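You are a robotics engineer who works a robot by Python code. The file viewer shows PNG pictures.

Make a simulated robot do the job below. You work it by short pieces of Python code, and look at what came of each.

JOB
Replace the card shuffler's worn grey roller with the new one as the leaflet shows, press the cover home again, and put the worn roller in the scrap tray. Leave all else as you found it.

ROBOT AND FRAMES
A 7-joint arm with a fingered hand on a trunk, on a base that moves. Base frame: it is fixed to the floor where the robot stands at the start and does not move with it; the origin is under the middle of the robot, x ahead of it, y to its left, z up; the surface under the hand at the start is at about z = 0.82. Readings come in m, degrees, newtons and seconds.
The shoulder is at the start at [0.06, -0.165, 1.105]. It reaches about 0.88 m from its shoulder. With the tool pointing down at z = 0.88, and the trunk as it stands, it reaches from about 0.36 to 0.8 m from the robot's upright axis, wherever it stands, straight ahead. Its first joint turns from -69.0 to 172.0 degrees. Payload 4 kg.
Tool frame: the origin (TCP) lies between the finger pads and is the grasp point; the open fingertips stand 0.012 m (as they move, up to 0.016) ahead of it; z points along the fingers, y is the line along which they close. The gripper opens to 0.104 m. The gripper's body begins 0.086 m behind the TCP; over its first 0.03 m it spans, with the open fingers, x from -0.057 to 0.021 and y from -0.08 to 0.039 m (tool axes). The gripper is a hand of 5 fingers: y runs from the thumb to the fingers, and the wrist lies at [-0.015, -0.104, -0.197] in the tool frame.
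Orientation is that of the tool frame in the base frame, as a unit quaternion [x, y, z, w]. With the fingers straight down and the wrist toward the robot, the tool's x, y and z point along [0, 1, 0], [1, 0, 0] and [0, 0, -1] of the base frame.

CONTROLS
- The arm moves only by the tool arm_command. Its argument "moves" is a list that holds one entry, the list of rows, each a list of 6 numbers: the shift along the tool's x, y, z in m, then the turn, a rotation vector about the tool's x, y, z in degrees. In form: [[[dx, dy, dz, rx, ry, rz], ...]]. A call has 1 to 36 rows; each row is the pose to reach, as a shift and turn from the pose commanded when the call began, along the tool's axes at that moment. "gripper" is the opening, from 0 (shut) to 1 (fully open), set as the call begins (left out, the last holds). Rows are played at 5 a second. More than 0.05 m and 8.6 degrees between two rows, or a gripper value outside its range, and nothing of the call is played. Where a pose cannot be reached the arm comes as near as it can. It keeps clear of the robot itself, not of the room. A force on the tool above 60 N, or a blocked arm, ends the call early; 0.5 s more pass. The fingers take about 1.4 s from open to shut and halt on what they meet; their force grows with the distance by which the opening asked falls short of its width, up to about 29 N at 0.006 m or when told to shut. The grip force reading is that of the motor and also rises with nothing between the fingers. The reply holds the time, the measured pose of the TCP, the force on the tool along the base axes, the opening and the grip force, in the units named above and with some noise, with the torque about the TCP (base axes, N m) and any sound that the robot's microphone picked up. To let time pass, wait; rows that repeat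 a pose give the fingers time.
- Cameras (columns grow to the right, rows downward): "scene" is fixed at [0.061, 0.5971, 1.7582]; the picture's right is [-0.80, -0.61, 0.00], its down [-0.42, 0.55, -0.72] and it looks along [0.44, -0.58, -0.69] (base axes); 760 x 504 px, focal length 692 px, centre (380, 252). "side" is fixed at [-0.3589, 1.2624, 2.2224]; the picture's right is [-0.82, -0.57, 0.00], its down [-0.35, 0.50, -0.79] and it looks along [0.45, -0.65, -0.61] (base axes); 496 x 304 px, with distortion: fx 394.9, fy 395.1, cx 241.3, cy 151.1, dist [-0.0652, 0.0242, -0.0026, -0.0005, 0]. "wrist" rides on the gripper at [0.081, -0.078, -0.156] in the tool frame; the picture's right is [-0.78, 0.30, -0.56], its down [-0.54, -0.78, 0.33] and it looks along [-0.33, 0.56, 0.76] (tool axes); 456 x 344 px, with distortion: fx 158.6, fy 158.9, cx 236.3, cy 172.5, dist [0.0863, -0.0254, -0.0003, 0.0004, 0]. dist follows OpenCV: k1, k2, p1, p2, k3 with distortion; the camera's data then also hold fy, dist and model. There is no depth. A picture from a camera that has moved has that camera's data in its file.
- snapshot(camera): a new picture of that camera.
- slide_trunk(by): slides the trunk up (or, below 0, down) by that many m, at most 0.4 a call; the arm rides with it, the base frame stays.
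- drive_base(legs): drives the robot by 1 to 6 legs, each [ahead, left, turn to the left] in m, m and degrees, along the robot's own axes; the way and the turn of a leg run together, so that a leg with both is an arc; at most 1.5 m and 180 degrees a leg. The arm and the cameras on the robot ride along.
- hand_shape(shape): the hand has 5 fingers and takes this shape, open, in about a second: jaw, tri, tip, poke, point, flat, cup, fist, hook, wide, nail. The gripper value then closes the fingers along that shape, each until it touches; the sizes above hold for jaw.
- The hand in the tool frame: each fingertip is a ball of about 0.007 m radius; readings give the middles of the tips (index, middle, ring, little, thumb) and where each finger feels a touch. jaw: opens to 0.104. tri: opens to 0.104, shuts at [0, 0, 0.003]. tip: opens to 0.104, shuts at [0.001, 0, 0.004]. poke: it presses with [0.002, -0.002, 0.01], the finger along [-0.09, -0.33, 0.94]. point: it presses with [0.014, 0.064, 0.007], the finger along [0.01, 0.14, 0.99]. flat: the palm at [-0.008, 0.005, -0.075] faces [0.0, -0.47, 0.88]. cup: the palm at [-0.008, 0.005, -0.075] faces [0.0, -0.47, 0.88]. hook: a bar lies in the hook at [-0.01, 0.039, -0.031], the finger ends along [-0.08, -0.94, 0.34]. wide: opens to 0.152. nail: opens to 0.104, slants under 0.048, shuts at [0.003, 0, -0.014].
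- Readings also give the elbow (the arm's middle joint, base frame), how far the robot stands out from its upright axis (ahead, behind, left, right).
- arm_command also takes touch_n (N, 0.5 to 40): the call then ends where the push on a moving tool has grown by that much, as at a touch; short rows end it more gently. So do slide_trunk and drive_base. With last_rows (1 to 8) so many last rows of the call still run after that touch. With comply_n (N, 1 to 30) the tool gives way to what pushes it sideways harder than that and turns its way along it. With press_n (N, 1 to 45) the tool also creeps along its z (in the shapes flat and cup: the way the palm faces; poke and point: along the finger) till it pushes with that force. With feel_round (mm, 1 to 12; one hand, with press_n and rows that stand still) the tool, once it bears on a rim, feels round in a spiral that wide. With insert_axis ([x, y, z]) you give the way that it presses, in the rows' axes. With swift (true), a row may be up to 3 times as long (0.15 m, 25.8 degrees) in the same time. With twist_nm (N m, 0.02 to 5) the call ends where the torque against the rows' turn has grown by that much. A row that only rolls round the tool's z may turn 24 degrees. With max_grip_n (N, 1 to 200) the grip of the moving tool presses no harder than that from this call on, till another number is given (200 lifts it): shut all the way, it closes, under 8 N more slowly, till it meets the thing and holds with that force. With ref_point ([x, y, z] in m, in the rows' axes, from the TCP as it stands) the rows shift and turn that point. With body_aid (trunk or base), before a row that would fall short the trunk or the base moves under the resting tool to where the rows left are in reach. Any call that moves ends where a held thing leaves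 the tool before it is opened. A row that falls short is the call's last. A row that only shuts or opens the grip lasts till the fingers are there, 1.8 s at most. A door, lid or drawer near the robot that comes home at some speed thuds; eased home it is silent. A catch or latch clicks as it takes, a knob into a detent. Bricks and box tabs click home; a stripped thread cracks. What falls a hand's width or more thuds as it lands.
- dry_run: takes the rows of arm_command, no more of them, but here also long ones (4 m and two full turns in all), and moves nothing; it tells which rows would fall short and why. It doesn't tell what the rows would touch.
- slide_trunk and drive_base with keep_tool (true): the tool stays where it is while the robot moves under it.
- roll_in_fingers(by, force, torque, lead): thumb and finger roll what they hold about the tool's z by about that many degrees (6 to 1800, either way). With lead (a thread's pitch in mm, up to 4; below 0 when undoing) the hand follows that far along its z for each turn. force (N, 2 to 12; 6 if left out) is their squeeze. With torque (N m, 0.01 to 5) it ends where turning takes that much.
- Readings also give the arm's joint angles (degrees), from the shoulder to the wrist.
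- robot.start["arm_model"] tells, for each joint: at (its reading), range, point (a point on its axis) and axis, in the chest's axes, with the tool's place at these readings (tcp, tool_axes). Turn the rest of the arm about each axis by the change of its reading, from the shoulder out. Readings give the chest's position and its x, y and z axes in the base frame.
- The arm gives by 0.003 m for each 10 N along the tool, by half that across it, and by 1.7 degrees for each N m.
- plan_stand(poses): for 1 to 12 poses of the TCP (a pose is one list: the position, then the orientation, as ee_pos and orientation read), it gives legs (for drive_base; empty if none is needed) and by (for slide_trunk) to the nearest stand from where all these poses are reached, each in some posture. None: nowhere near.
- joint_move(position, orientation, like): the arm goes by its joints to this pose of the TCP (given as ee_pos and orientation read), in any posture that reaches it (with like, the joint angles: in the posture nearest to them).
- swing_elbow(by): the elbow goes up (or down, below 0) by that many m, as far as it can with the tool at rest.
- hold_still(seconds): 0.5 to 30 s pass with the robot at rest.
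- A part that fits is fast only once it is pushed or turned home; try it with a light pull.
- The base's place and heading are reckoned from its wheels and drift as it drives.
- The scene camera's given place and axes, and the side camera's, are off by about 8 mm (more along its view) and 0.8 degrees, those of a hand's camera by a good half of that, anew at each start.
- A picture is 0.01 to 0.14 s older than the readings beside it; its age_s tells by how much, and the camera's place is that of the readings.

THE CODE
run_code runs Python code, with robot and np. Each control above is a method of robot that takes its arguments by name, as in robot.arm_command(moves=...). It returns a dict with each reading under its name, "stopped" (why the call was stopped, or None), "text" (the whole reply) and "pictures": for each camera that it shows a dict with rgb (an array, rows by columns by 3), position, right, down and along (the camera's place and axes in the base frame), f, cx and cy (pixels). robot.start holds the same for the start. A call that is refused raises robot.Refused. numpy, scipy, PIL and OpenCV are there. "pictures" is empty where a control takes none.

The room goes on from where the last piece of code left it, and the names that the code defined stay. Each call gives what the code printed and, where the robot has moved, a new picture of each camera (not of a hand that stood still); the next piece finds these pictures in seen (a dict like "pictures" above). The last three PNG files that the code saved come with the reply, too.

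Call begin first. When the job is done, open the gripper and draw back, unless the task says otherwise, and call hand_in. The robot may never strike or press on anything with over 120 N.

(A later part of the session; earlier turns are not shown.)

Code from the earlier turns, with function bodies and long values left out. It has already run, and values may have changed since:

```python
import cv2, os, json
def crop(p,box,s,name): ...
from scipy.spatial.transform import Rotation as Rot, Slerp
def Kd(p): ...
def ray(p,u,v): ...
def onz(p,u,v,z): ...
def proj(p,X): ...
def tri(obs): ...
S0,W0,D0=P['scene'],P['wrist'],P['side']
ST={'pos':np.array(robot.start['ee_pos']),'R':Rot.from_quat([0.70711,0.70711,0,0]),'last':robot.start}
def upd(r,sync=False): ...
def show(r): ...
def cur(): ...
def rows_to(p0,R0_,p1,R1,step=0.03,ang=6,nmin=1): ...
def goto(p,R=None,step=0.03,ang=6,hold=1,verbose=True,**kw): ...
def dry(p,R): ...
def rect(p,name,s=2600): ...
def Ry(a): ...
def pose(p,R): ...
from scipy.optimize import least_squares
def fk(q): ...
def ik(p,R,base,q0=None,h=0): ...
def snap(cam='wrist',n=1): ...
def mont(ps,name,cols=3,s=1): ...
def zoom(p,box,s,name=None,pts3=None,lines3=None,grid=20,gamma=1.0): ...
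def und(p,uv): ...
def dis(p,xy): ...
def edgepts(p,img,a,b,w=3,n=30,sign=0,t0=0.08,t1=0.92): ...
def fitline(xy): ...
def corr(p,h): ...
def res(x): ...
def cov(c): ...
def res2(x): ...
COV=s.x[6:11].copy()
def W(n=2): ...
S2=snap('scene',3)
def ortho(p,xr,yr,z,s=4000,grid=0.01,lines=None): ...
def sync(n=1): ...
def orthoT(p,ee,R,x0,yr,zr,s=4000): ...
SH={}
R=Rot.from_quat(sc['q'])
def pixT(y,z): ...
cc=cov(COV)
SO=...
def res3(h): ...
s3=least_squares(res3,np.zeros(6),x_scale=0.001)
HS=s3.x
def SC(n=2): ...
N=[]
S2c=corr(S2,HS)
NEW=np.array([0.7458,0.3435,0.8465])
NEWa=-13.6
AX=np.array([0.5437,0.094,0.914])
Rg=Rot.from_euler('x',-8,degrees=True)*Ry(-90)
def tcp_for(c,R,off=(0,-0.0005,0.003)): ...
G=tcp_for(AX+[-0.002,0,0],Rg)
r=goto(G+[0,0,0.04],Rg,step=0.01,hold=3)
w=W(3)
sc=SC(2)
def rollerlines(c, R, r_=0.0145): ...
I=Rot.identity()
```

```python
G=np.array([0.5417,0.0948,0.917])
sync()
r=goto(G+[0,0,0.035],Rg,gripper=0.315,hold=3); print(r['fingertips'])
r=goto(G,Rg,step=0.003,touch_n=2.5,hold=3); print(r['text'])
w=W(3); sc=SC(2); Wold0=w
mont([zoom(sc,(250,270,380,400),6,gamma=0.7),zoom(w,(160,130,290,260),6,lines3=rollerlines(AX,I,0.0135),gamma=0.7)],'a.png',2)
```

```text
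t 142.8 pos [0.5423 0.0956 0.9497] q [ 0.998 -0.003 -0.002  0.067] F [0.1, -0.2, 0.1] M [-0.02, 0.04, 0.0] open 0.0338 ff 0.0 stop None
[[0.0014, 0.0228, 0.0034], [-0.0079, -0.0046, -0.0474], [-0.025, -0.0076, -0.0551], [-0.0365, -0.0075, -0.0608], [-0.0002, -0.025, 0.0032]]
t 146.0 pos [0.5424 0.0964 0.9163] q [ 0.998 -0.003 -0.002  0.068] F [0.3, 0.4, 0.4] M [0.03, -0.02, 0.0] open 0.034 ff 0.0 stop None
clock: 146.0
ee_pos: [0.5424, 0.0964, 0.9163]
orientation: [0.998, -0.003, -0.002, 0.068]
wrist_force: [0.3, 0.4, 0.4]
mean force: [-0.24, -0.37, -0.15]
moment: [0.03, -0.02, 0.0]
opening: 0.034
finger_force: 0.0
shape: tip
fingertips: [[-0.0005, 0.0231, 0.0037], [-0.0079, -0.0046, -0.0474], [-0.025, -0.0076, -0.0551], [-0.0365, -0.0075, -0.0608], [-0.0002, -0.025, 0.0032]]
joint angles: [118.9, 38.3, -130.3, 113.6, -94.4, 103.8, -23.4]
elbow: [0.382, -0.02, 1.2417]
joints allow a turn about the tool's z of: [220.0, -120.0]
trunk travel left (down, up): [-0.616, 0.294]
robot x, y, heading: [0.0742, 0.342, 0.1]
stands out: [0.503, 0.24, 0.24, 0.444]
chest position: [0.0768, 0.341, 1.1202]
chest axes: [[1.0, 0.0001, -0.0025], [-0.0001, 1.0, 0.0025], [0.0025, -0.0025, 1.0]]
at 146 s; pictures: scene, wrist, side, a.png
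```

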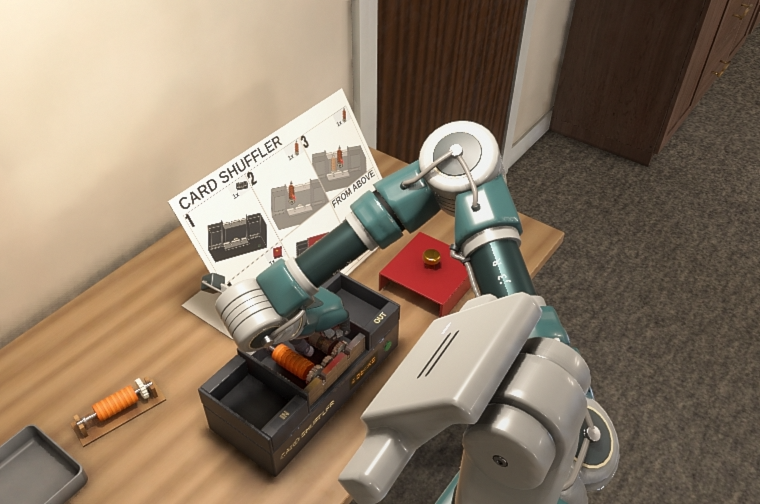

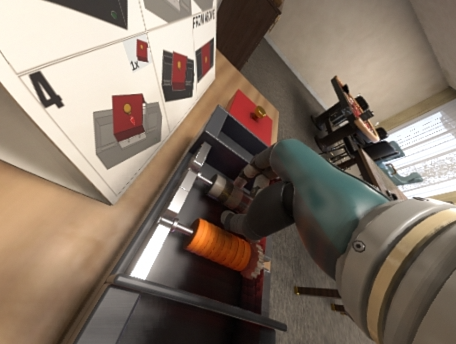

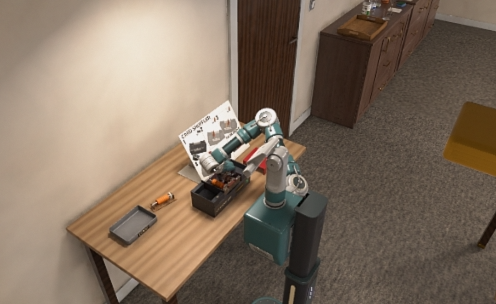

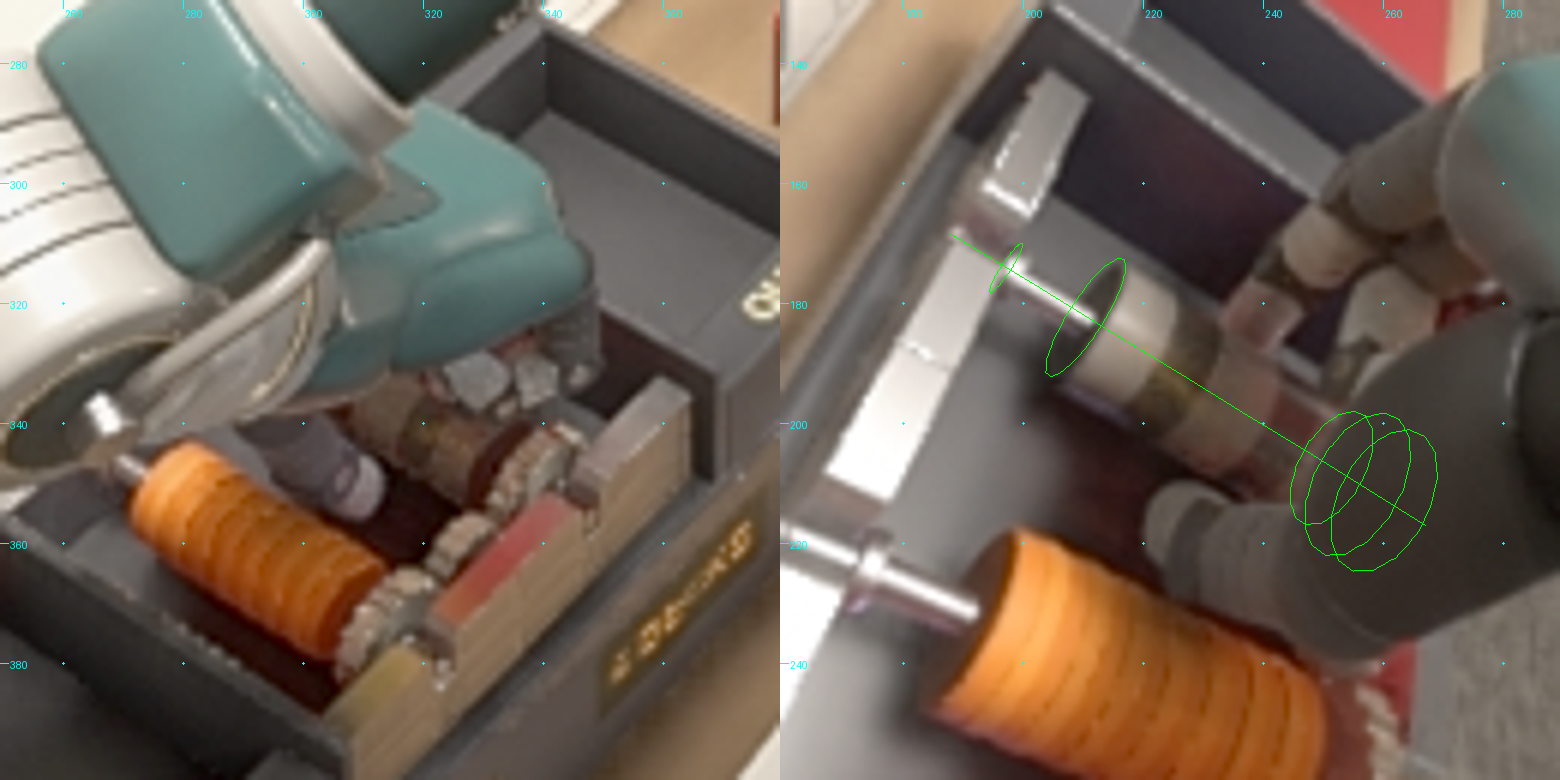

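```python
r=goto(G+[0,-0.0022,0.0003],Rg,step=0.001,hold=3)
Wold0=W(3)
r=goto(ST['pos'],gripper=0.0,max_grip_n=10,hold=6); print(r['text'])
Wold1=W(3); sc=SC(2); Gold=cur()
mont([zoom(Wold0,(160,130,290,260),6,lines3=rollerlines(AX,I,0.0135),gamma=0.7),zoom(Wold1,(160,130,290,260),6,lines3=rollerlines(AX,I,0.0135),gamma=0.7)],'a.png',2)
```

```text
t 147.3 pos [0.5415 0.0936 0.9165] q [ 0.998 -0.003 -0.002  0.067] F [-0.4, 0.5, 0.2] M [0.0, 0.0, 0.03] open 0.034 ff 0.1 stop None
t 150.4 pos [0.5414 0.0935 0.917 ] q [ 0.998 -0.003 -0.002  0.067] F [0.4, 2.5, 0.0] M [-0.02, 0.02, 0.03] open 0.025 ff 10.3 stop None
clock: 150.4
ee_pos: [0.5414, 0.0935, 0.917]
orientation: [0.998, -0.003, -0.002, 0.067]
wrist_force: [0.4, 2.5, 0.0]
mean force: [0.1, 0.65, 0.07]
moment: [-0.02, 0.02, 0.03]
opening: 0.025
finger_force: 10.3
shape: tip
fingertips: [[-0.0001, 0.0184, 0.0031], [-0.0091, -0.0032, -0.0594], [-0.0251, -0.0053, -0.0648], [-0.0369, -0.0048, -0.0714], [0.0002, -0.0194, 0.0027]]
touch: [[0.0004, 0.0141, 0.004], -, -, -, [-0.0002, -0.0126, 0.0034]]
joint angles: [119.1, 38.8, -130.4, 113.8, -94.6, 103.8, -23.7]
elbow: [0.3828, -0.0215, 1.2395]
joints allow a turn about the tool's z of: [220.0, -120.0]
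trunk travel left (down, up): [-0.616, 0.294]
robot x, y, heading: [0.0742, 0.342, 0.1]
stands out: [0.503, 0.24, 0.24, 0.447]
chest position: [0.077, 0.3413, 1.1202]
chest axes: [[1.0, 0.0002, -0.0028], [-0.0002, 1.0, 0.0023], [0.0028, -0.0023, 1.0]]
at 150 s; pictures: scene, wrist, side, a.png
```

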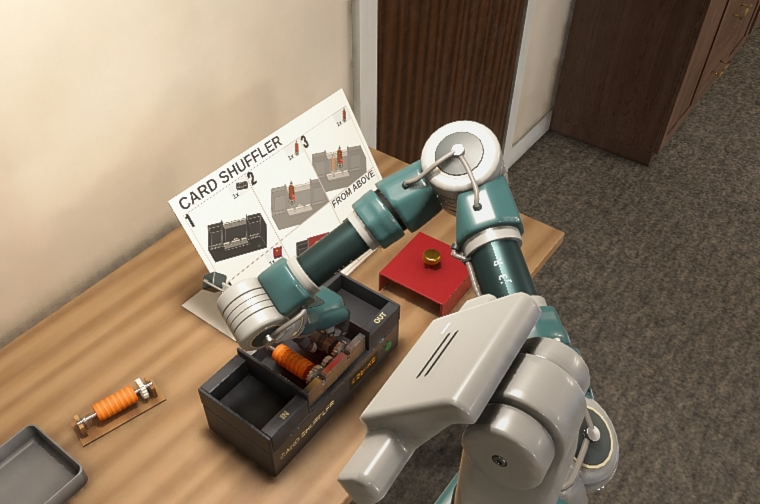

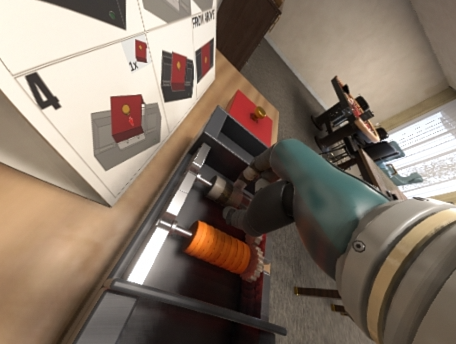

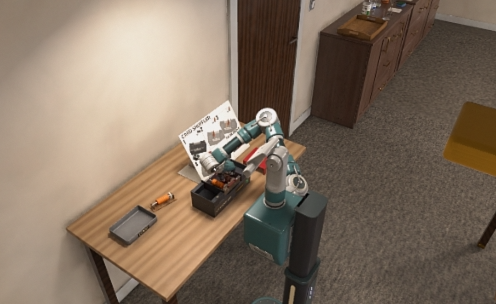

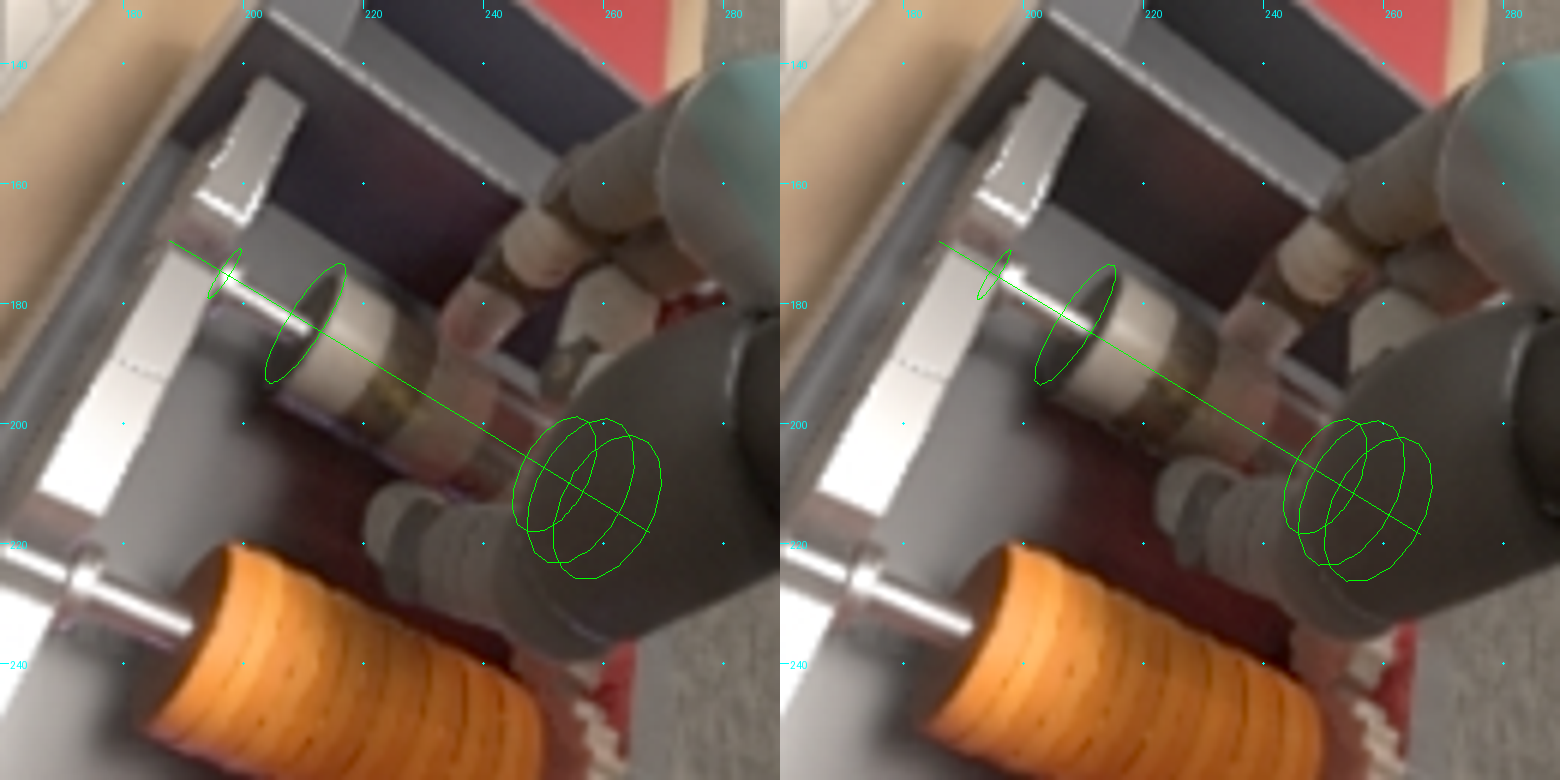

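```python
p0=ST['pos'].copy()
r=goto(p0+[0,0,0.004],step=0.001,touch_n=7,hold=2); print(r['text'])
if not r['stopped']:
    r=goto(p0+[0,0,0.02],step=0.002,touch_n=7,hold=2); print(r['text'])
w=W(3); sc=SC(2)
mont([zoom(sc,(250,270,380,400),6,gamma=0.7),zoom(w,(160,130,290,260),6,lines3=rollerlines(AX+w['ee']-Gold[0],I,0.0135),gamma=0.7)],'a.png',2)
```

```text
t 152.0 pos [0.5409 0.094  0.9199] q [ 0.998 -0.003 -0.002  0.067] F [0.9, 2.5, -3.1] M [0.02, -0.02, -0.03] open 0.0246 ff 9.6 stop None
clock: 152.0
ee_pos: [0.5409, 0.094, 0.9199]
orientation: [0.998, -0.003, -0.002, 0.067]
wrist_force: [0.9, 2.5, -3.1]
mean force: [0.41, 2.05, -2.72]
moment: [0.02, -0.02, -0.03]
opening: 0.0246
finger_force: 9.6
shape: tip
fingertips: [[-0.0001, 0.0184, 0.0031], [-0.0091, -0.0032, -0.0594], [-0.0251, -0.0053, -0.0648], [-0.0369, -0.0048, -0.0714], [0.0002, -0.0194, 0.0027]]
touch: [[-0.0006, 0.0138, 0.0035], -, -, -, [-0.0001, -0.0152, 0.0035]]
joint angles: [119.5, 38.9, -130.3, 113.7, -94.4, 104.1, -24.1]
elbow: [0.3779, -0.02, 1.2431]
joints allow a turn about the tool's z of: [220.0, -120.0]
trunk travel left (down, up): [-0.616, 0.294]
robot x, y, heading: [0.0741, 0.342, 0.1]
stands out: [0.504, 0.24, 0.24, 0.447]
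chest position: [0.0769, 0.3413, 1.1202]
chest axes: [[1.0, 0.0001, -0.0027], [-0.0001, 1.0, 0.0023], [0.0027, -0.0023, 1.0]]
t 154.4 pos [0.5412 0.0937 0.9365] q [ 0.998 -0.003 -0.002  0.067] F [0.3, 0.1, -1.0] M [-0.03, -0.01, 0.0] open 0.0245 ff 10.1 stop None
clock: 154.4
ee_pos: [0.5412, 0.0937, 0.9365]
orientation: [0.998, -0.003, -0.002, 0.067]
wrist_force: [0.3, 0.1, -1.0]
mean force: [-0.1, -0.65, -1.01]
moment: [-0.03, -0.01, 0.0]
opening: 0.0245
finger_force: 10.1
shape: tip
fingertips: [[-0.0001, 0.0184, 0.0031], [-0.0091, -0.0032, -0.0594], [-0.0251, -0.0053, -0.0648], [-0.0369, -0.0048, -0.0714], [0.0002, -0.0194, 0.0027]]
touch: [[0.0001, 0.0139, 0.0027], -, -, -, [0.0006, -0.0136, 0.0027]]
joint angles: [121.3, 39.4, -129.4, 113.9, -93.2, 105.6, -25.3]
elbow: [0.3733, -0.0221, 1.2498]
joints allow a turn about the tool's z of: [220.0, -120.0]
trunk travel left (down, up): [-0.616, 0.294]
robot x, y, heading: [0.0742, 0.342, 0.1]
stands out: [0.504, 0.24, 0.24, 0.449]
chest position: [0.0769, 0.341, 1.1202]
chest axes: [[1.0, 0.0001, -0.0026], [-0.0001, 1.0, 0.0026], [0.0026, -0.0026, 1.0]]
at 154 s; pictures: scene, wrist, side, a.png
```

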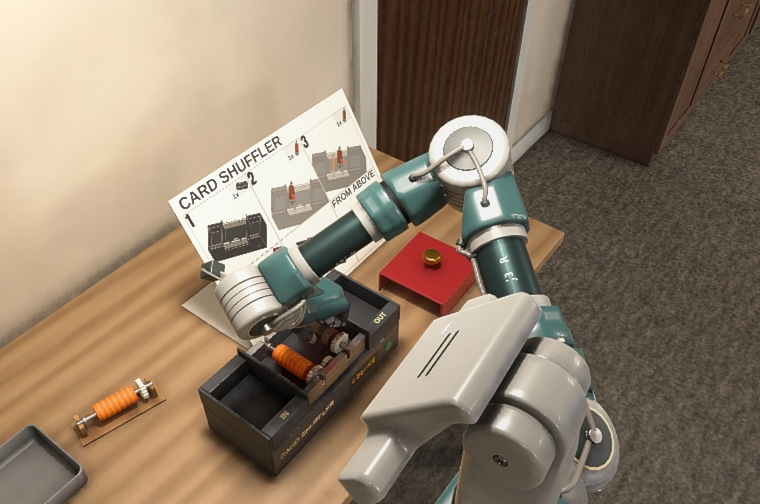

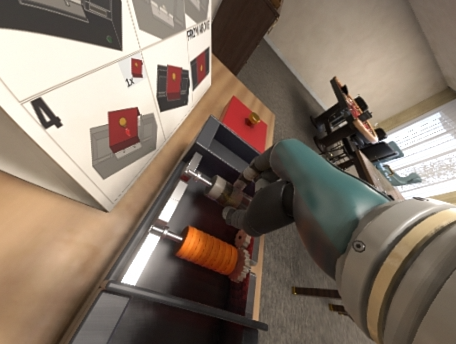

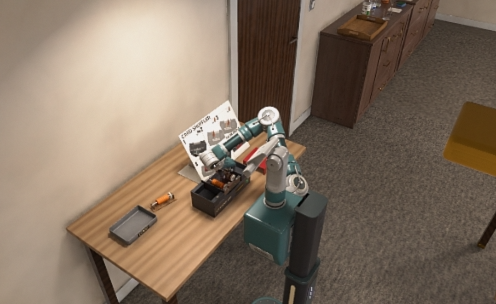

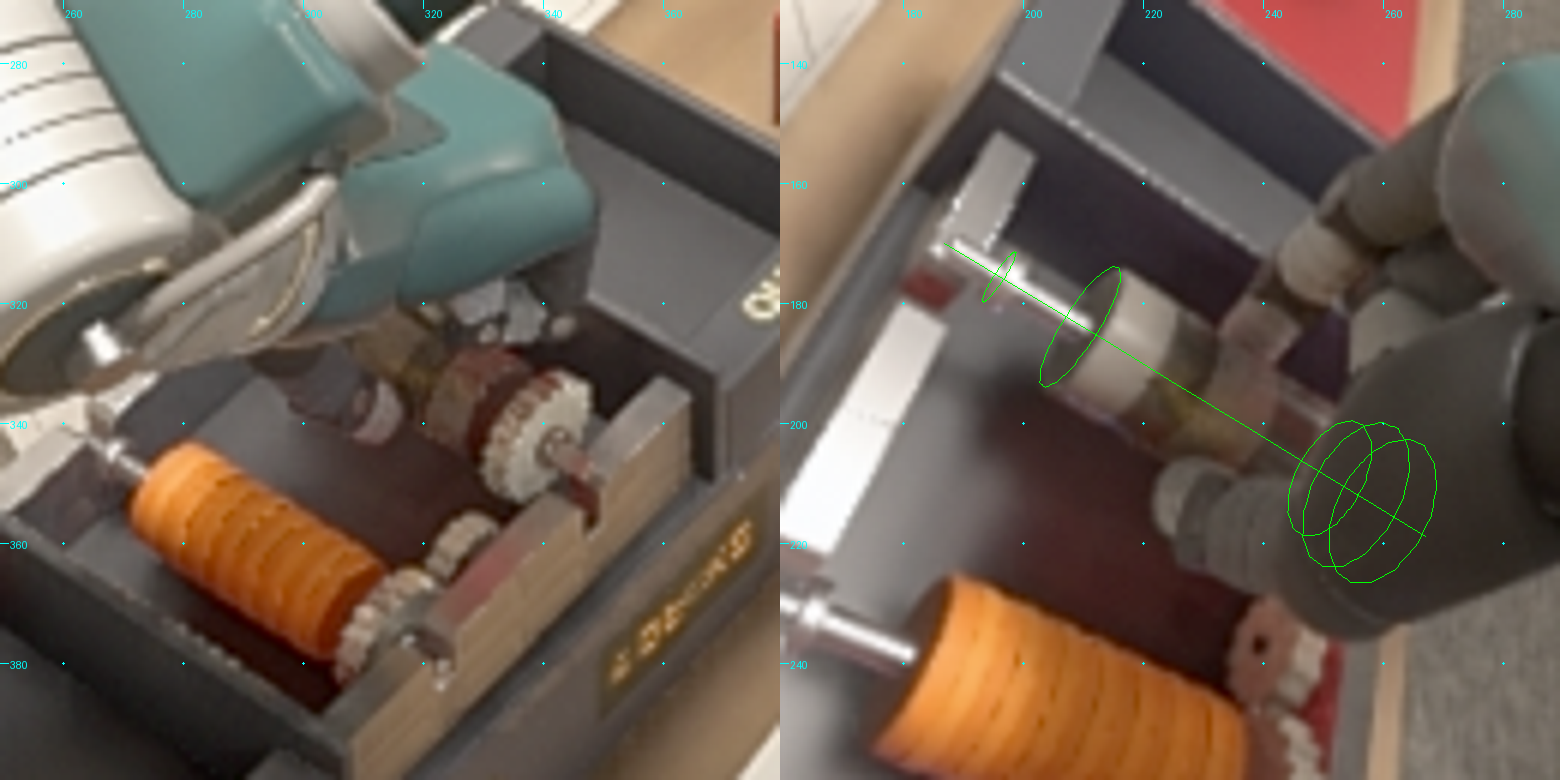

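```python
Wold2=w
r=goto(p0+[0,0,0.09],step=0.01,hold=2)
Wold3=W(3); Sold3=SC(2)
r=goto([0.62,0.36,1.02],Ry(-45),step=0.02,ang=4,hold=0)
r=goto([0.72,0.46,0.98],Ry(0),step=0.02,ang=4,hold=3)
w=W(2); sc=SC(2)
mont([ortho(w,(0.66,0.88),(0.38,0.66),0.845,s=2500,grid=0.02),ortho(S2c,(0.66,0.88),(0.38,0.66),0.845,s=2500,grid=0.02)],'a.png',2)
```

```text
t 156.5 pos [0.5435 0.0937 1.0058] q [ 0.998 -0.003 -0.002  0.067] F [0.5, -0.6, -1.2] M [0.02, 0.02, 0.01] open 0.0245 ff 10.3 stop None
t 159.8 pos [0.622  0.3605 1.0208] q [ 0.925  0.381 -0.001 -0.002] F [-0.3, 1.2, -1.5] M [-0.02, 0.03, 0.0] open 0.0244 ff 9.8 stop None
t 163.0 pos [0.7219 0.4604 0.9809] q [ 0.709  0.705  0.004 -0.001] F [-0.4, -0.7, -0.8] M [0.0, 0.04, 0.01] open 0.0235 ff 10.0 stop None
at 163 s; pictures: scene, wrist, side, a.png
```

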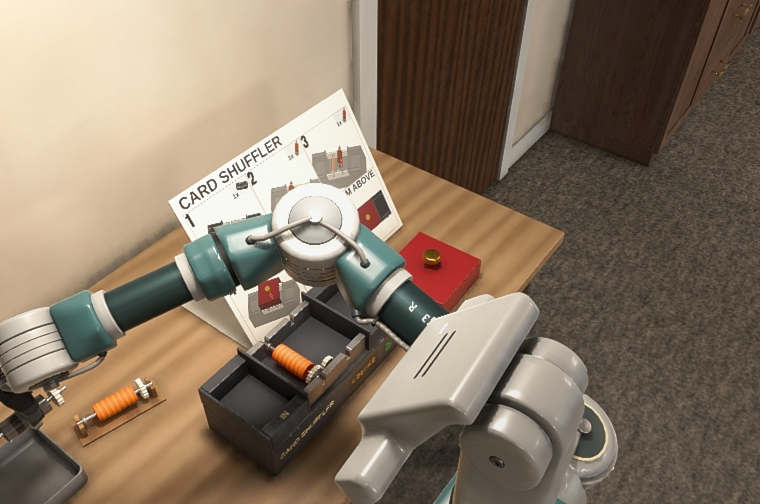

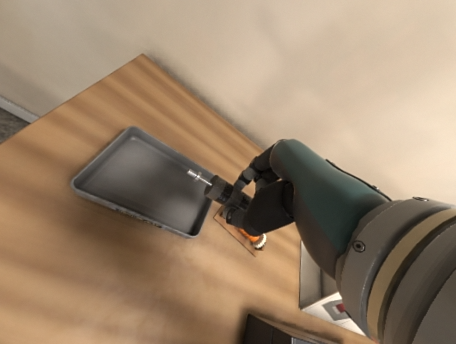

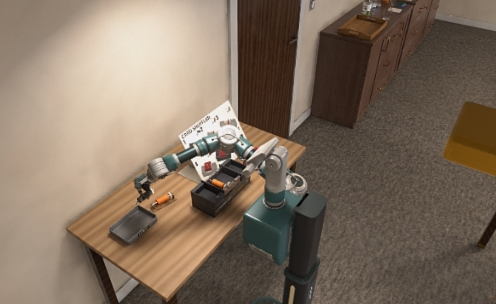

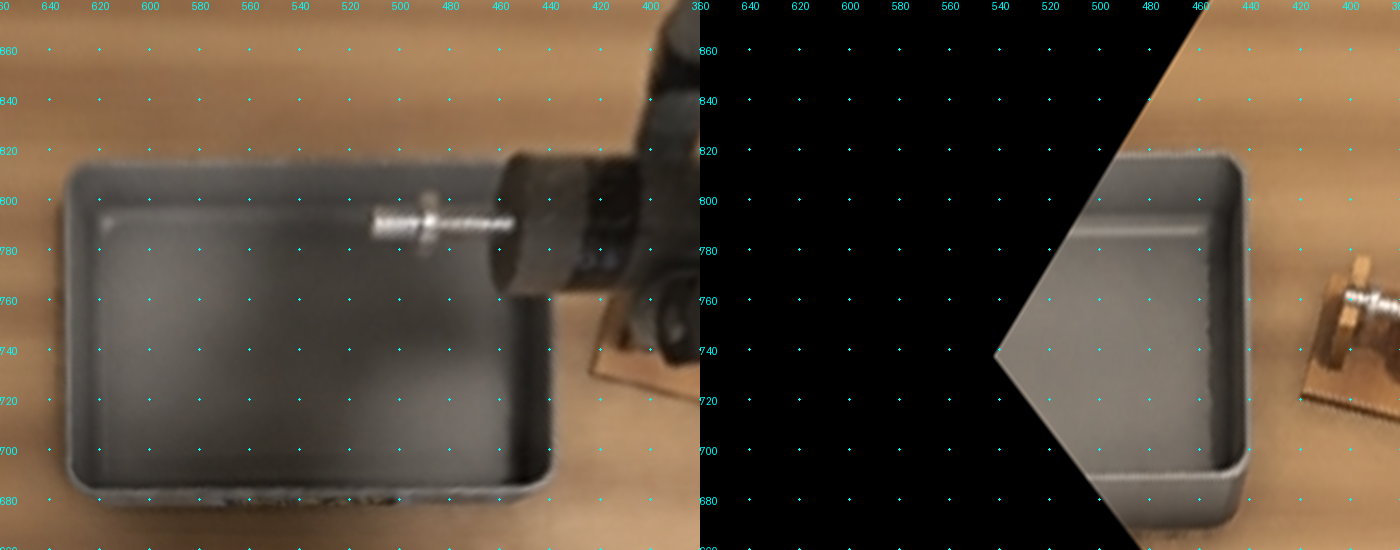

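```python
dry([0.742,0.536,0.838],Ry(0))
r=goto([0.742,0.536,0.93],Ry(0),step=0.015,hold=0)
r=goto([0.742,0.536,0.87],Ry(0),step=0.012,hold=2)
r=goto([0.742,0.536,0.832],Ry(0),step=0.002,touch_n=2,hold=0); print(r['text'])
```

```text
every row is in reach
fingertips at the last pose, as now bent (base frame): [[0.763, 0.536, 0.835], [0.741, 0.527, 0.898], [0.739, 0.511, 0.903], [0.739, 0.499, 0.909], [0.726, 0.537, 0.836]]
t 165.3 pos [0.745  0.5355 0.9315] q [ 0.709  0.705  0.004 -0.002] F [-0.4, 0.1, -1.4] M [-0.03, 0.05, 0.04] open 0.024 ff 10.0 stop None
t 167.0 pos [0.7439 0.5352 0.8711] q [ 0.709  0.705  0.004 -0.002] F [-0.3, 0.5, -0.6] M [-0.02, -0.02, -0.01] open 0.024 ff 10.4 stop None
t 170.9 pos [0.7441 0.5362 0.8425] q [ 0.709  0.705  0.001 -0.002] F [-0.8, 0.0, 0.1] M [-0.01, -0.01, 0.0] open 0.024 ff 9.9 stop stopped in row 17: the force on the tool changed by as much as was asked; the commanded pose now lies on the row's line, as far along as the tool got
clock: 170.9
ee_pos: [0.7441, 0.5362, 0.8425]
orientation: [0.709, 0.705, 0.001, -0.002]
wrist_force: [-0.8, 0.0, 0.1]
moment: [-0.01, -0.01, 0.0]
opening: 0.024
finger_force: 9.9
shape: tip
fingertips: [[-0.0004, 0.0187, 0.0039], [-0.0091, -0.0032, -0.0594], [-0.0251, -0.0053, -0.0648], [-0.0369, -0.0048, -0.0714], [0.0003, -0.0175, 0.0037]]
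touch: [[-0.0002, 0.0139, 0.0036], -, -, -, [-0.0002, -0.013, 0.0026]]
joint angles: [87.6, -8.4, -95.0, 53.3, -123.9, 69.1, -109.6]
elbow: [0.4667, 0.2486, 1.0698]
joints allow a turn about the tool's z of: [30.0, -40.0]
trunk travel left (down, up): [-0.582, 0.328]
robot x, y, heading: [0.0742, 0.342, 0.1]
stands out: [0.715, 0.24, 0.24, 0.24]
chest position: [0.0777, 0.3443, 1.0851]
chest axes: [[1.0, 0.0, -0.0033], [0.0, 1.0, 0.0003], [0.0033, -0.0003, 1.0]]
stopped in row 17: the force on the tool changed by as much as was asked; the commanded pose now lies on the row's line, as far along as the tool got
at 171 s; pictures: scene, wrist, side
```

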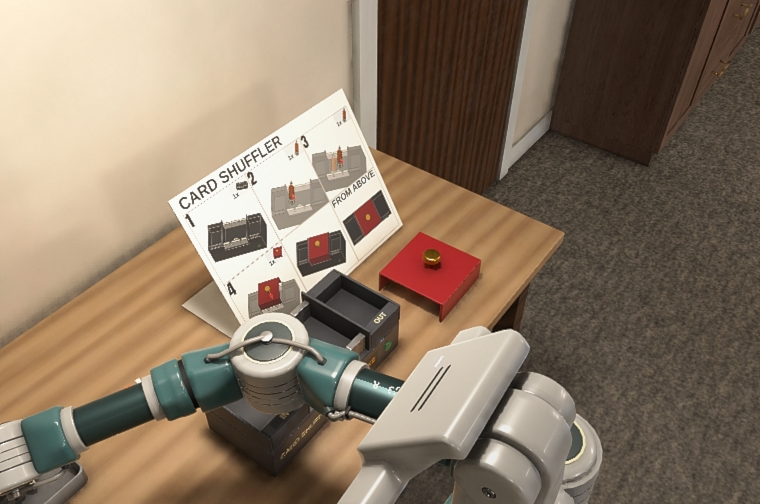

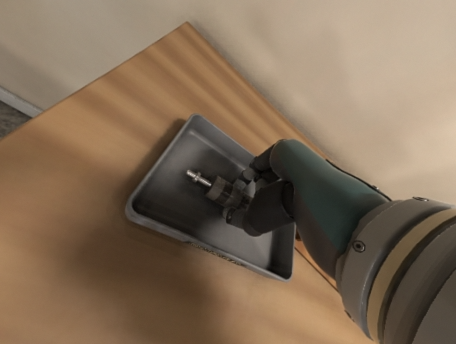

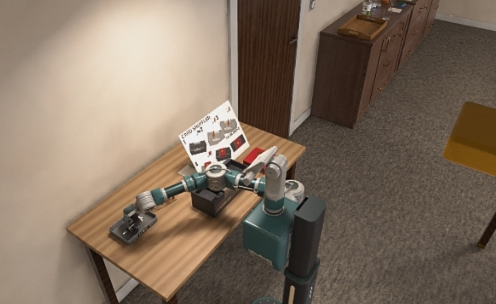

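```python
r=goto(ST['pos']+[0,0,-0.001],gripper=0.45,hold=5); print(r.get('heard'))
r=goto(ST['pos']+[0,0,0.08],step=0.015,hold=3); print(r.get('heard'))
wt=W(2)
sync()
Rn=Rot.from_euler('z',90+NEWa,degrees=True)*Rg
print(Rn.as_matrix())
GN=tcp_for(NEW+Rot.from_euler('z',90+NEWa,degrees=True).apply([-0.002,0,0]),Rn,(0,0,0.003)); print(GN)
r=goto(GN+[0,0,0.075],Rn,step=0.02,hold=2)
def settle(p,R,n=3,tol=0.0004):
    for i in range(n):
        r=robot.hold_still(seconds=0.5); ST['last']=r
        pc,Rc=cur(); e=np.array(p)-pc; er=R*Rc.inv()
        if np.linalg.norm(e)<tol and er.magnitude()<np.radians(0.3): break
        ST['pos'],ST['R']=pc,Rc
        goto(p,R,hold=2,verbose=False)
    ST['pos'],ST['R']=np.array(p,float),R
    show(ST['last'])
r=goto(GN+[0,0,0.035],Rn,step=0.01,gripper=0.42,hold=2)
settle(GN+[0,0,0.035],Rn)
w=W(3)
RN=Rot.from_euler('z',90+NEWa,degrees=True)
mont([zoom(wt,(110,110,310,310),4,gamma=0.7),zoom(w,(160,130,293,263),6,lines3=rollerlines(NEW,RN),gamma=0.7)[:800,:798].repeat(1,0) if False else cv2.resize(zoom(w,(160,130,290,260),6,lines3=rollerlines(NEW,RN),gamma=0.7),(800,800))],'a.png',2)
```

```text
t 172.5 pos [0.7449 0.5353 0.842 ] q [ 0.709  0.705  0.001 -0.002] F [-0.7, -0.6, 0.5] M [0.0, 0.02, 0.0] open 0.0466 ff 0.1 stop None
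None
t 174.4 pos [0.7435 0.5366 0.9222] q [ 0.709  0.705  0.001 -0.002] F [0.1, -0.5, -0.1] M [-0.02, 0.01, 0.02] open 0.0464 ff 0.0 stop None
None
[[ 0.2351  0.9625  0.1353]
 [ 0.972  -0.2329 -0.0327]
 [-0.      0.1392 -0.9903]]
[0.7449 0.3417 0.8495]
t 178.1 pos [0.7441 0.3407 0.9243] q [0.782 0.62  0.045 0.056] F [0.0, -0.1, -0.2] M [0.01, 0.01, -0.02] open 0.0464 ff 0.1 stop None
t 179.4 pos [0.7454 0.3416 0.8842] q [0.782 0.62  0.045 0.056] F [-1.1, 0.2, 0.4] M [-0.02, 0.02, 0.0] open 0.0438 ff 0.0 stop None
t 183.4 pos [0.7467 0.3421 0.8849] q [0.784 0.617 0.041 0.054] F [-0.2, -0.2, 0.4] M [0.0, 0.01, -0.01] open 0.0438 ff 0.0 stop None
at 183 s; pictures: scene, wrist, side, a.png
```

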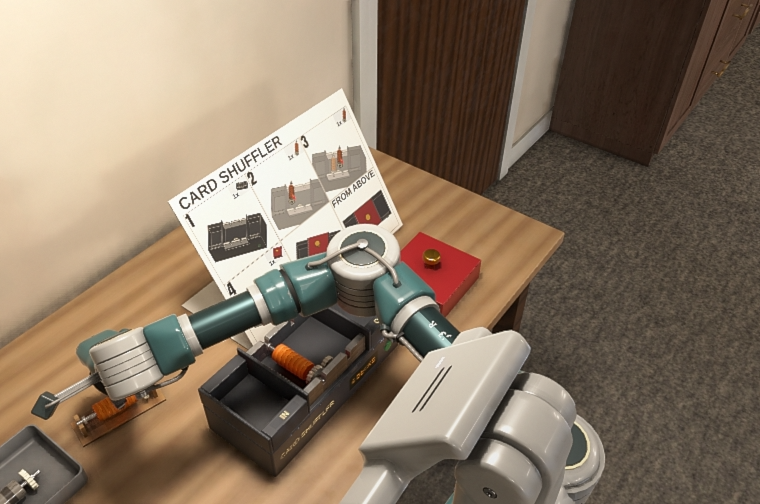

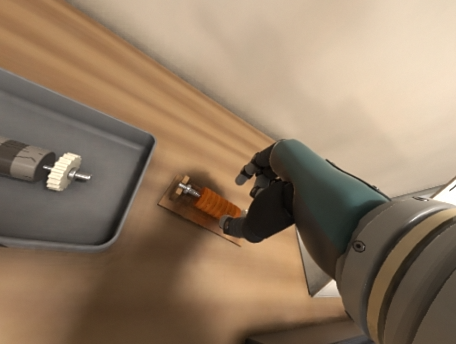

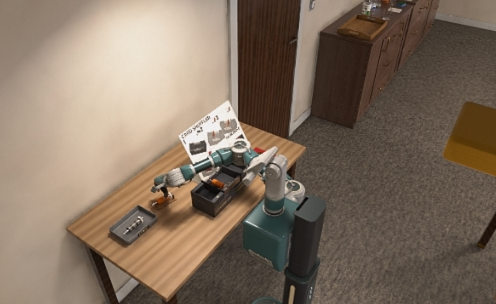

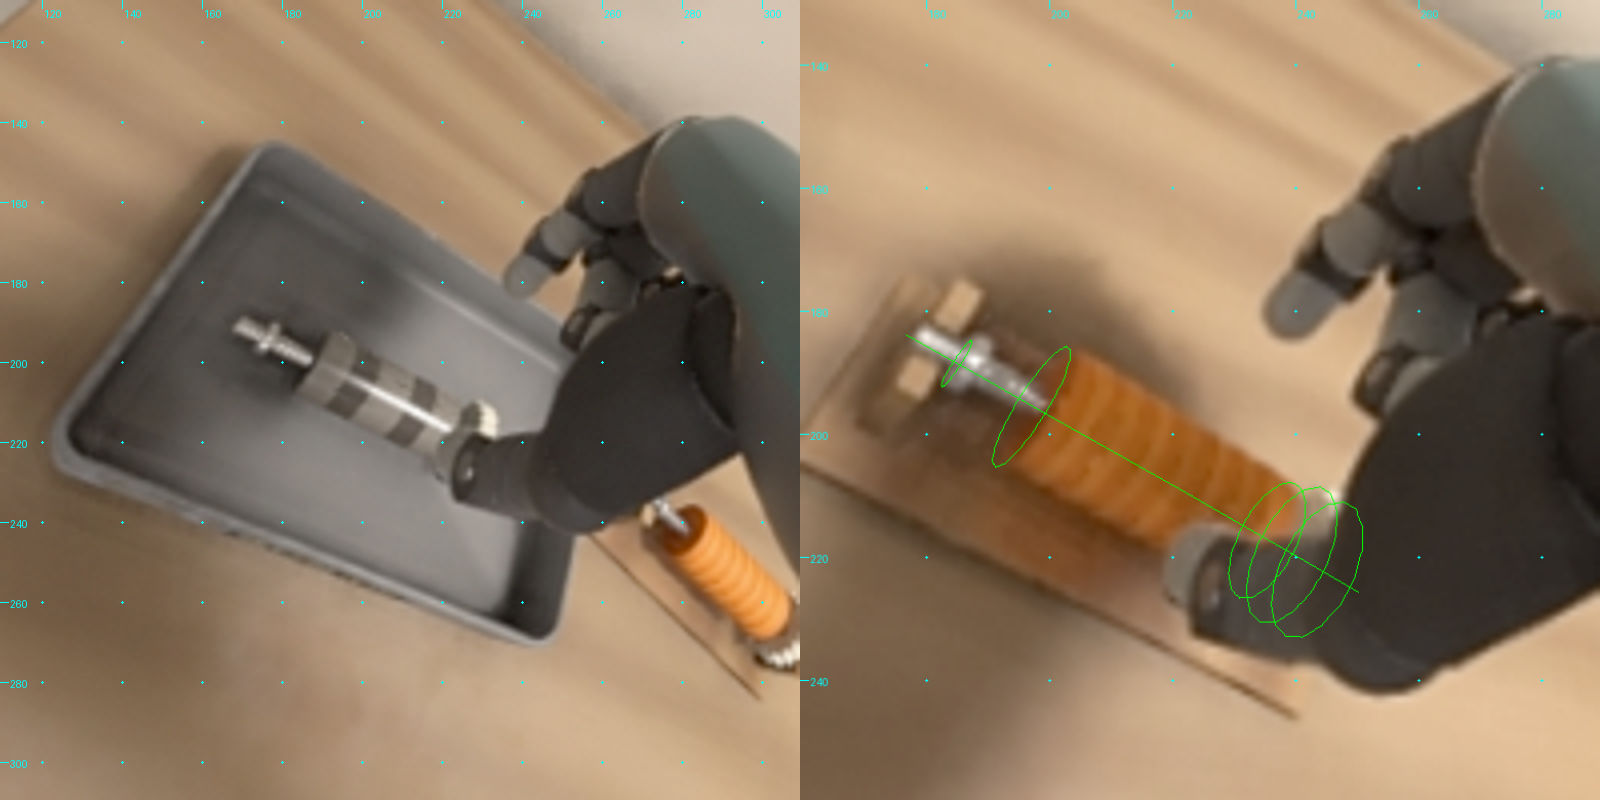

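```python
GN2=GN+[-0.0008,-0.0008,0]
r=goto(GN2,Rn,step=0.003,touch_n=2.5,hold=3); print(r['fingertips'])
w=W(3)
def inhand(c,R,p): # lines of a roller fixed in the tool frame
    Rt=Rot.from_quat(p['q']); return rollerlines(p['ee']+Rt.apply(c),Rt*R)
print(Rn.inv().apply(NEW-w['ee']), Rot.from_quat(Wold0['q']).inv().apply(AX-Wold0['ee']))
mont([zoom(Wold0,(170,140,270,240),8,lines3=rollerlines(AX,I,0.0135),gamma=0.7,grid=10),zoom(w,(170,140,270,240),8,lines3=rollerlines(NEW,RN),gamma=0.7,grid=10)],'a.png',2)
```

```text
t 186.6 pos [0.7445 0.3418 0.8502] q [0.784 0.617 0.046 0.054] F [0.7, 0.1, 0.6] M [-0.01, 0.01, 0.0] open 0.0438 ff 0.1 stop None
[[0.0003, 0.0284, 0.0044], [-0.0089, -0.0029, -0.0473], [-0.0247, -0.0076, -0.055], [-0.0365, -0.0077, -0.0624], [-0.0003, -0.0295, 0.003]]
[0.002  0.0003 0.0038] [ 0.0022 -0.0007  0.0024]
at 187 s; pictures: scene, wrist, side, a.png
```

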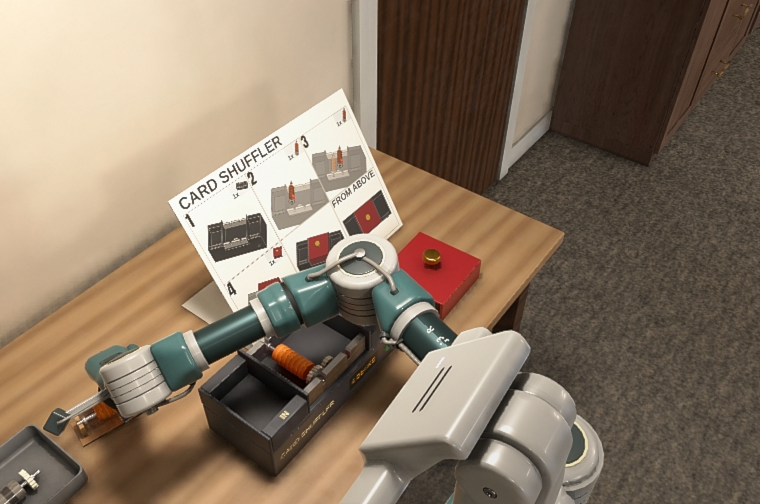

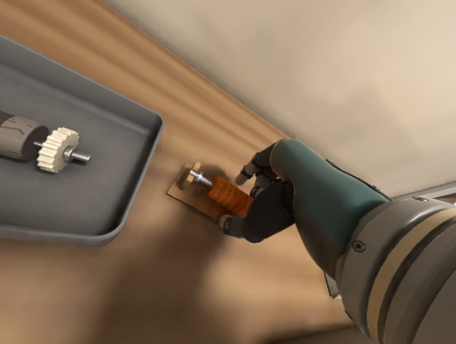

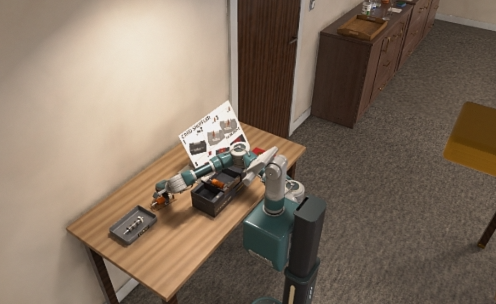

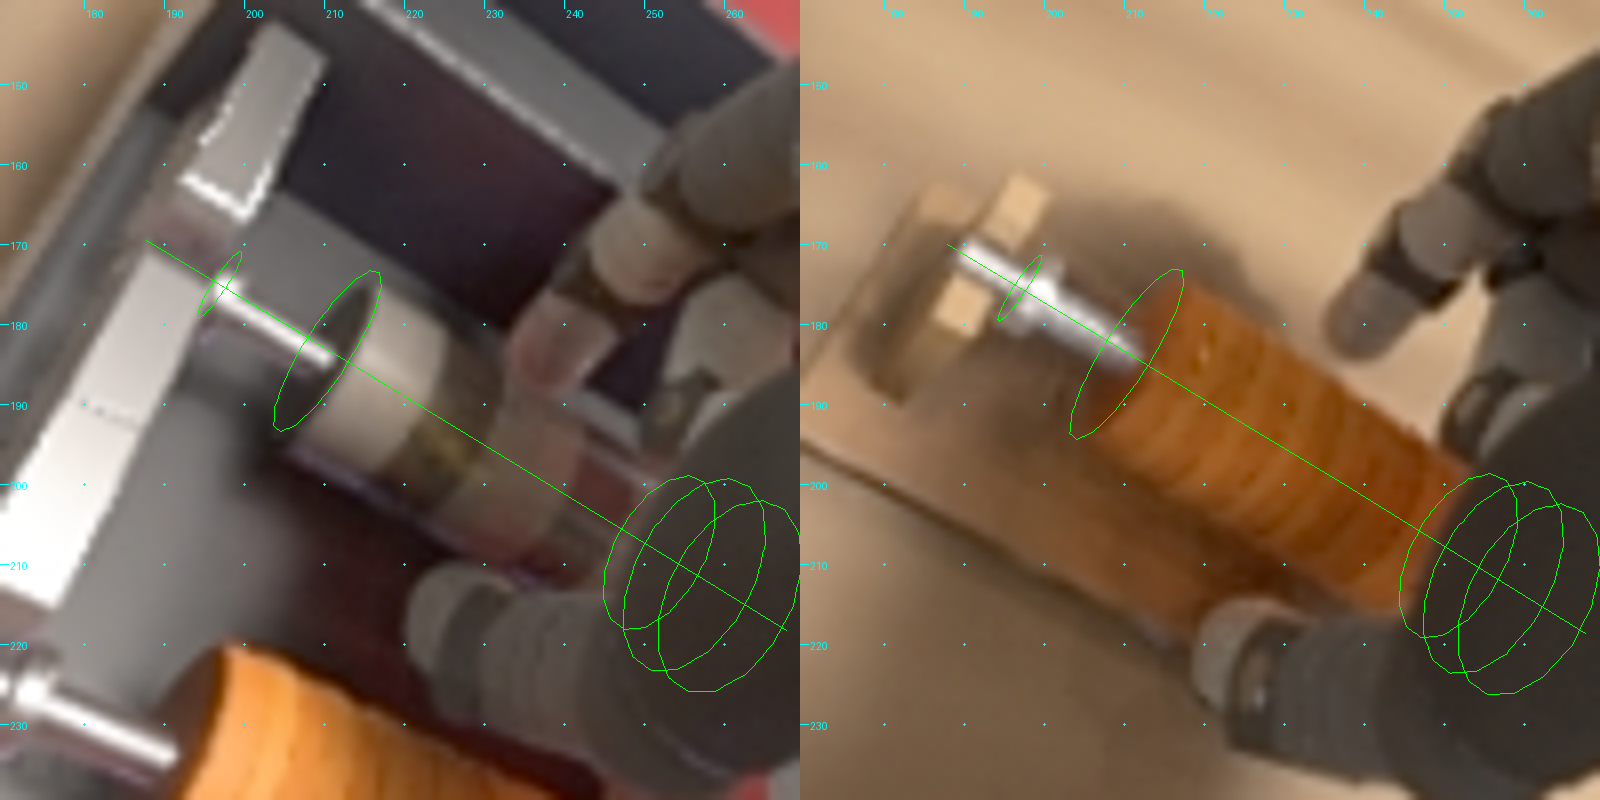

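```python
r=goto(GN2+[0,0,-0.001],hold=2)
r=goto(ST['pos'],gripper=0.0,max_grip_n=10,hold=7); print(r['text'])
w1=W(3)
r=goto(ST['pos']+[0,0,0.02],step=0.002,touch_n=6,hold=1)
r=goto(ST['pos']+[0,0,0.06],step=0.01,hold=2); print(r['text'])
w=W(3)
mont([zoom(Wold3,(170,140,270,240),6,gamma=0.7,grid=10),zoom(w1,(170,140,270,240),6,gamma=0.7,grid=10),zoom(w,(170,140,270,240),6,gamma=0.7,grid=10)],'a.png',3)
```

```text
t 187.3 pos [0.7451 0.3404 0.8497] q [0.784 0.617 0.046 0.052] F [-0.4, 0.6, 0.5] M [-0.04, -0.03, -0.01] open 0.0438 ff 0.0 stop None
t 190.1 pos [0.7451 0.3406 0.8497] q [0.783 0.618 0.046 0.052] F [-0.2, 0.0, -0.5] M [0.02, 0.01, 0.03] open 0.0247 ff 9.9 stop None
clock: 190.1
ee_pos: [0.7451, 0.3406, 0.8497]
orientation: [0.783, 0.618, 0.046, 0.052]
wrist_force: [-0.2, 0.0, -0.5]
mean force: [0.26, 0.0, -0.03]
moment: [0.02, 0.01, 0.03]
opening: 0.0247
finger_force: 9.9
shape: tip
fingertips: [[0.0, 0.02, 0.0038], [-0.0081, -0.0019, -0.059], [-0.0249, -0.0049, -0.0645], [-0.0368, -0.0058, -0.0692], [0.0004, -0.0185, 0.003]]
touch: [[0.0004, 0.0154, 0.0039], -, -, -, [-0.0006, -0.0134, 0.0031]]
joint angles: [90.5, 20.6, -99.4, 85.9, -134.9, 75.3, -91.1]
elbow: [0.4624, 0.0798, 1.0822]
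joints allow a turn about the tool's z of: [90.0, -60.0]
trunk travel left (down, up): [-0.582, 0.328]
robot x, y, heading: [0.0742, 0.342, 0.1]
stands out: [0.713, 0.24, 0.24, 0.337]
chest position: [0.078, 0.344, 1.0833]
chest axes: [[1.0, 0.0001, -0.0033], [-0.0001, 1.0, 0.0015], [0.0033, -0.0015, 1.0]]
t 192.7 pos [0.7439 0.3403 0.87  ] q [0.784 0.617 0.046 0.052] F [0.2, 0.7, -1.5] M [-0.02, 0.01, 0.02] open 0.0246 ff 10.2 stop None
t 194.6 pos [0.7453 0.3404 0.9292] q [0.784 0.617 0.046 0.054] F [-0.1, -0.2, -0.9] M [0.0, 0.04, -0.02] open 0.0249 ff 9.9 stop None
clock: 194.6
ee_pos: [0.7453, 0.3404, 0.9292]
orientation: [0.784, 0.617, 0.046, 0.054]
wrist_force: [-0.1, -0.2, -0.9]
mean force: [0.13, 0.51, -0.67]
moment: [0.0, 0.04, -0.02]
opening: 0.0249
finger_force: 9.9
shape: tip
fingertips: [[0.0, 0.02, 0.0038], [-0.0081, -0.0019, -0.059], [-0.0252, -0.0034, -0.0652], [-0.0368, -0.0058, -0.0692], [-0.001, -0.0179, 0.0026]]
touch: [[-0.0002, 0.0148, 0.0036], -, -, -, [-0.0009, -0.0134, 0.0025]]
joint angles: [97.4, 21.1, -95.5, 86.4, -127.9, 79.9, -96.3]
elbow: [0.4548, 0.0746, 1.1223]
joints allow a turn about the tool's z of: [90.0, -50.0]
trunk travel left (down, up): [-0.582, 0.328]
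robot x, y, heading: [0.0741, 0.342, 0.1]
stands out: [0.714, 0.24, 0.24, 0.338]
chest position: [0.078, 0.3439, 1.0833]
chest axes: [[1.0, 0.0001, -0.0034], [-0.0001, 1.0, 0.0016], [0.0034, -0.0016, 1.0]]
at 195 s; pictures: scene, wrist, side, a.png
```

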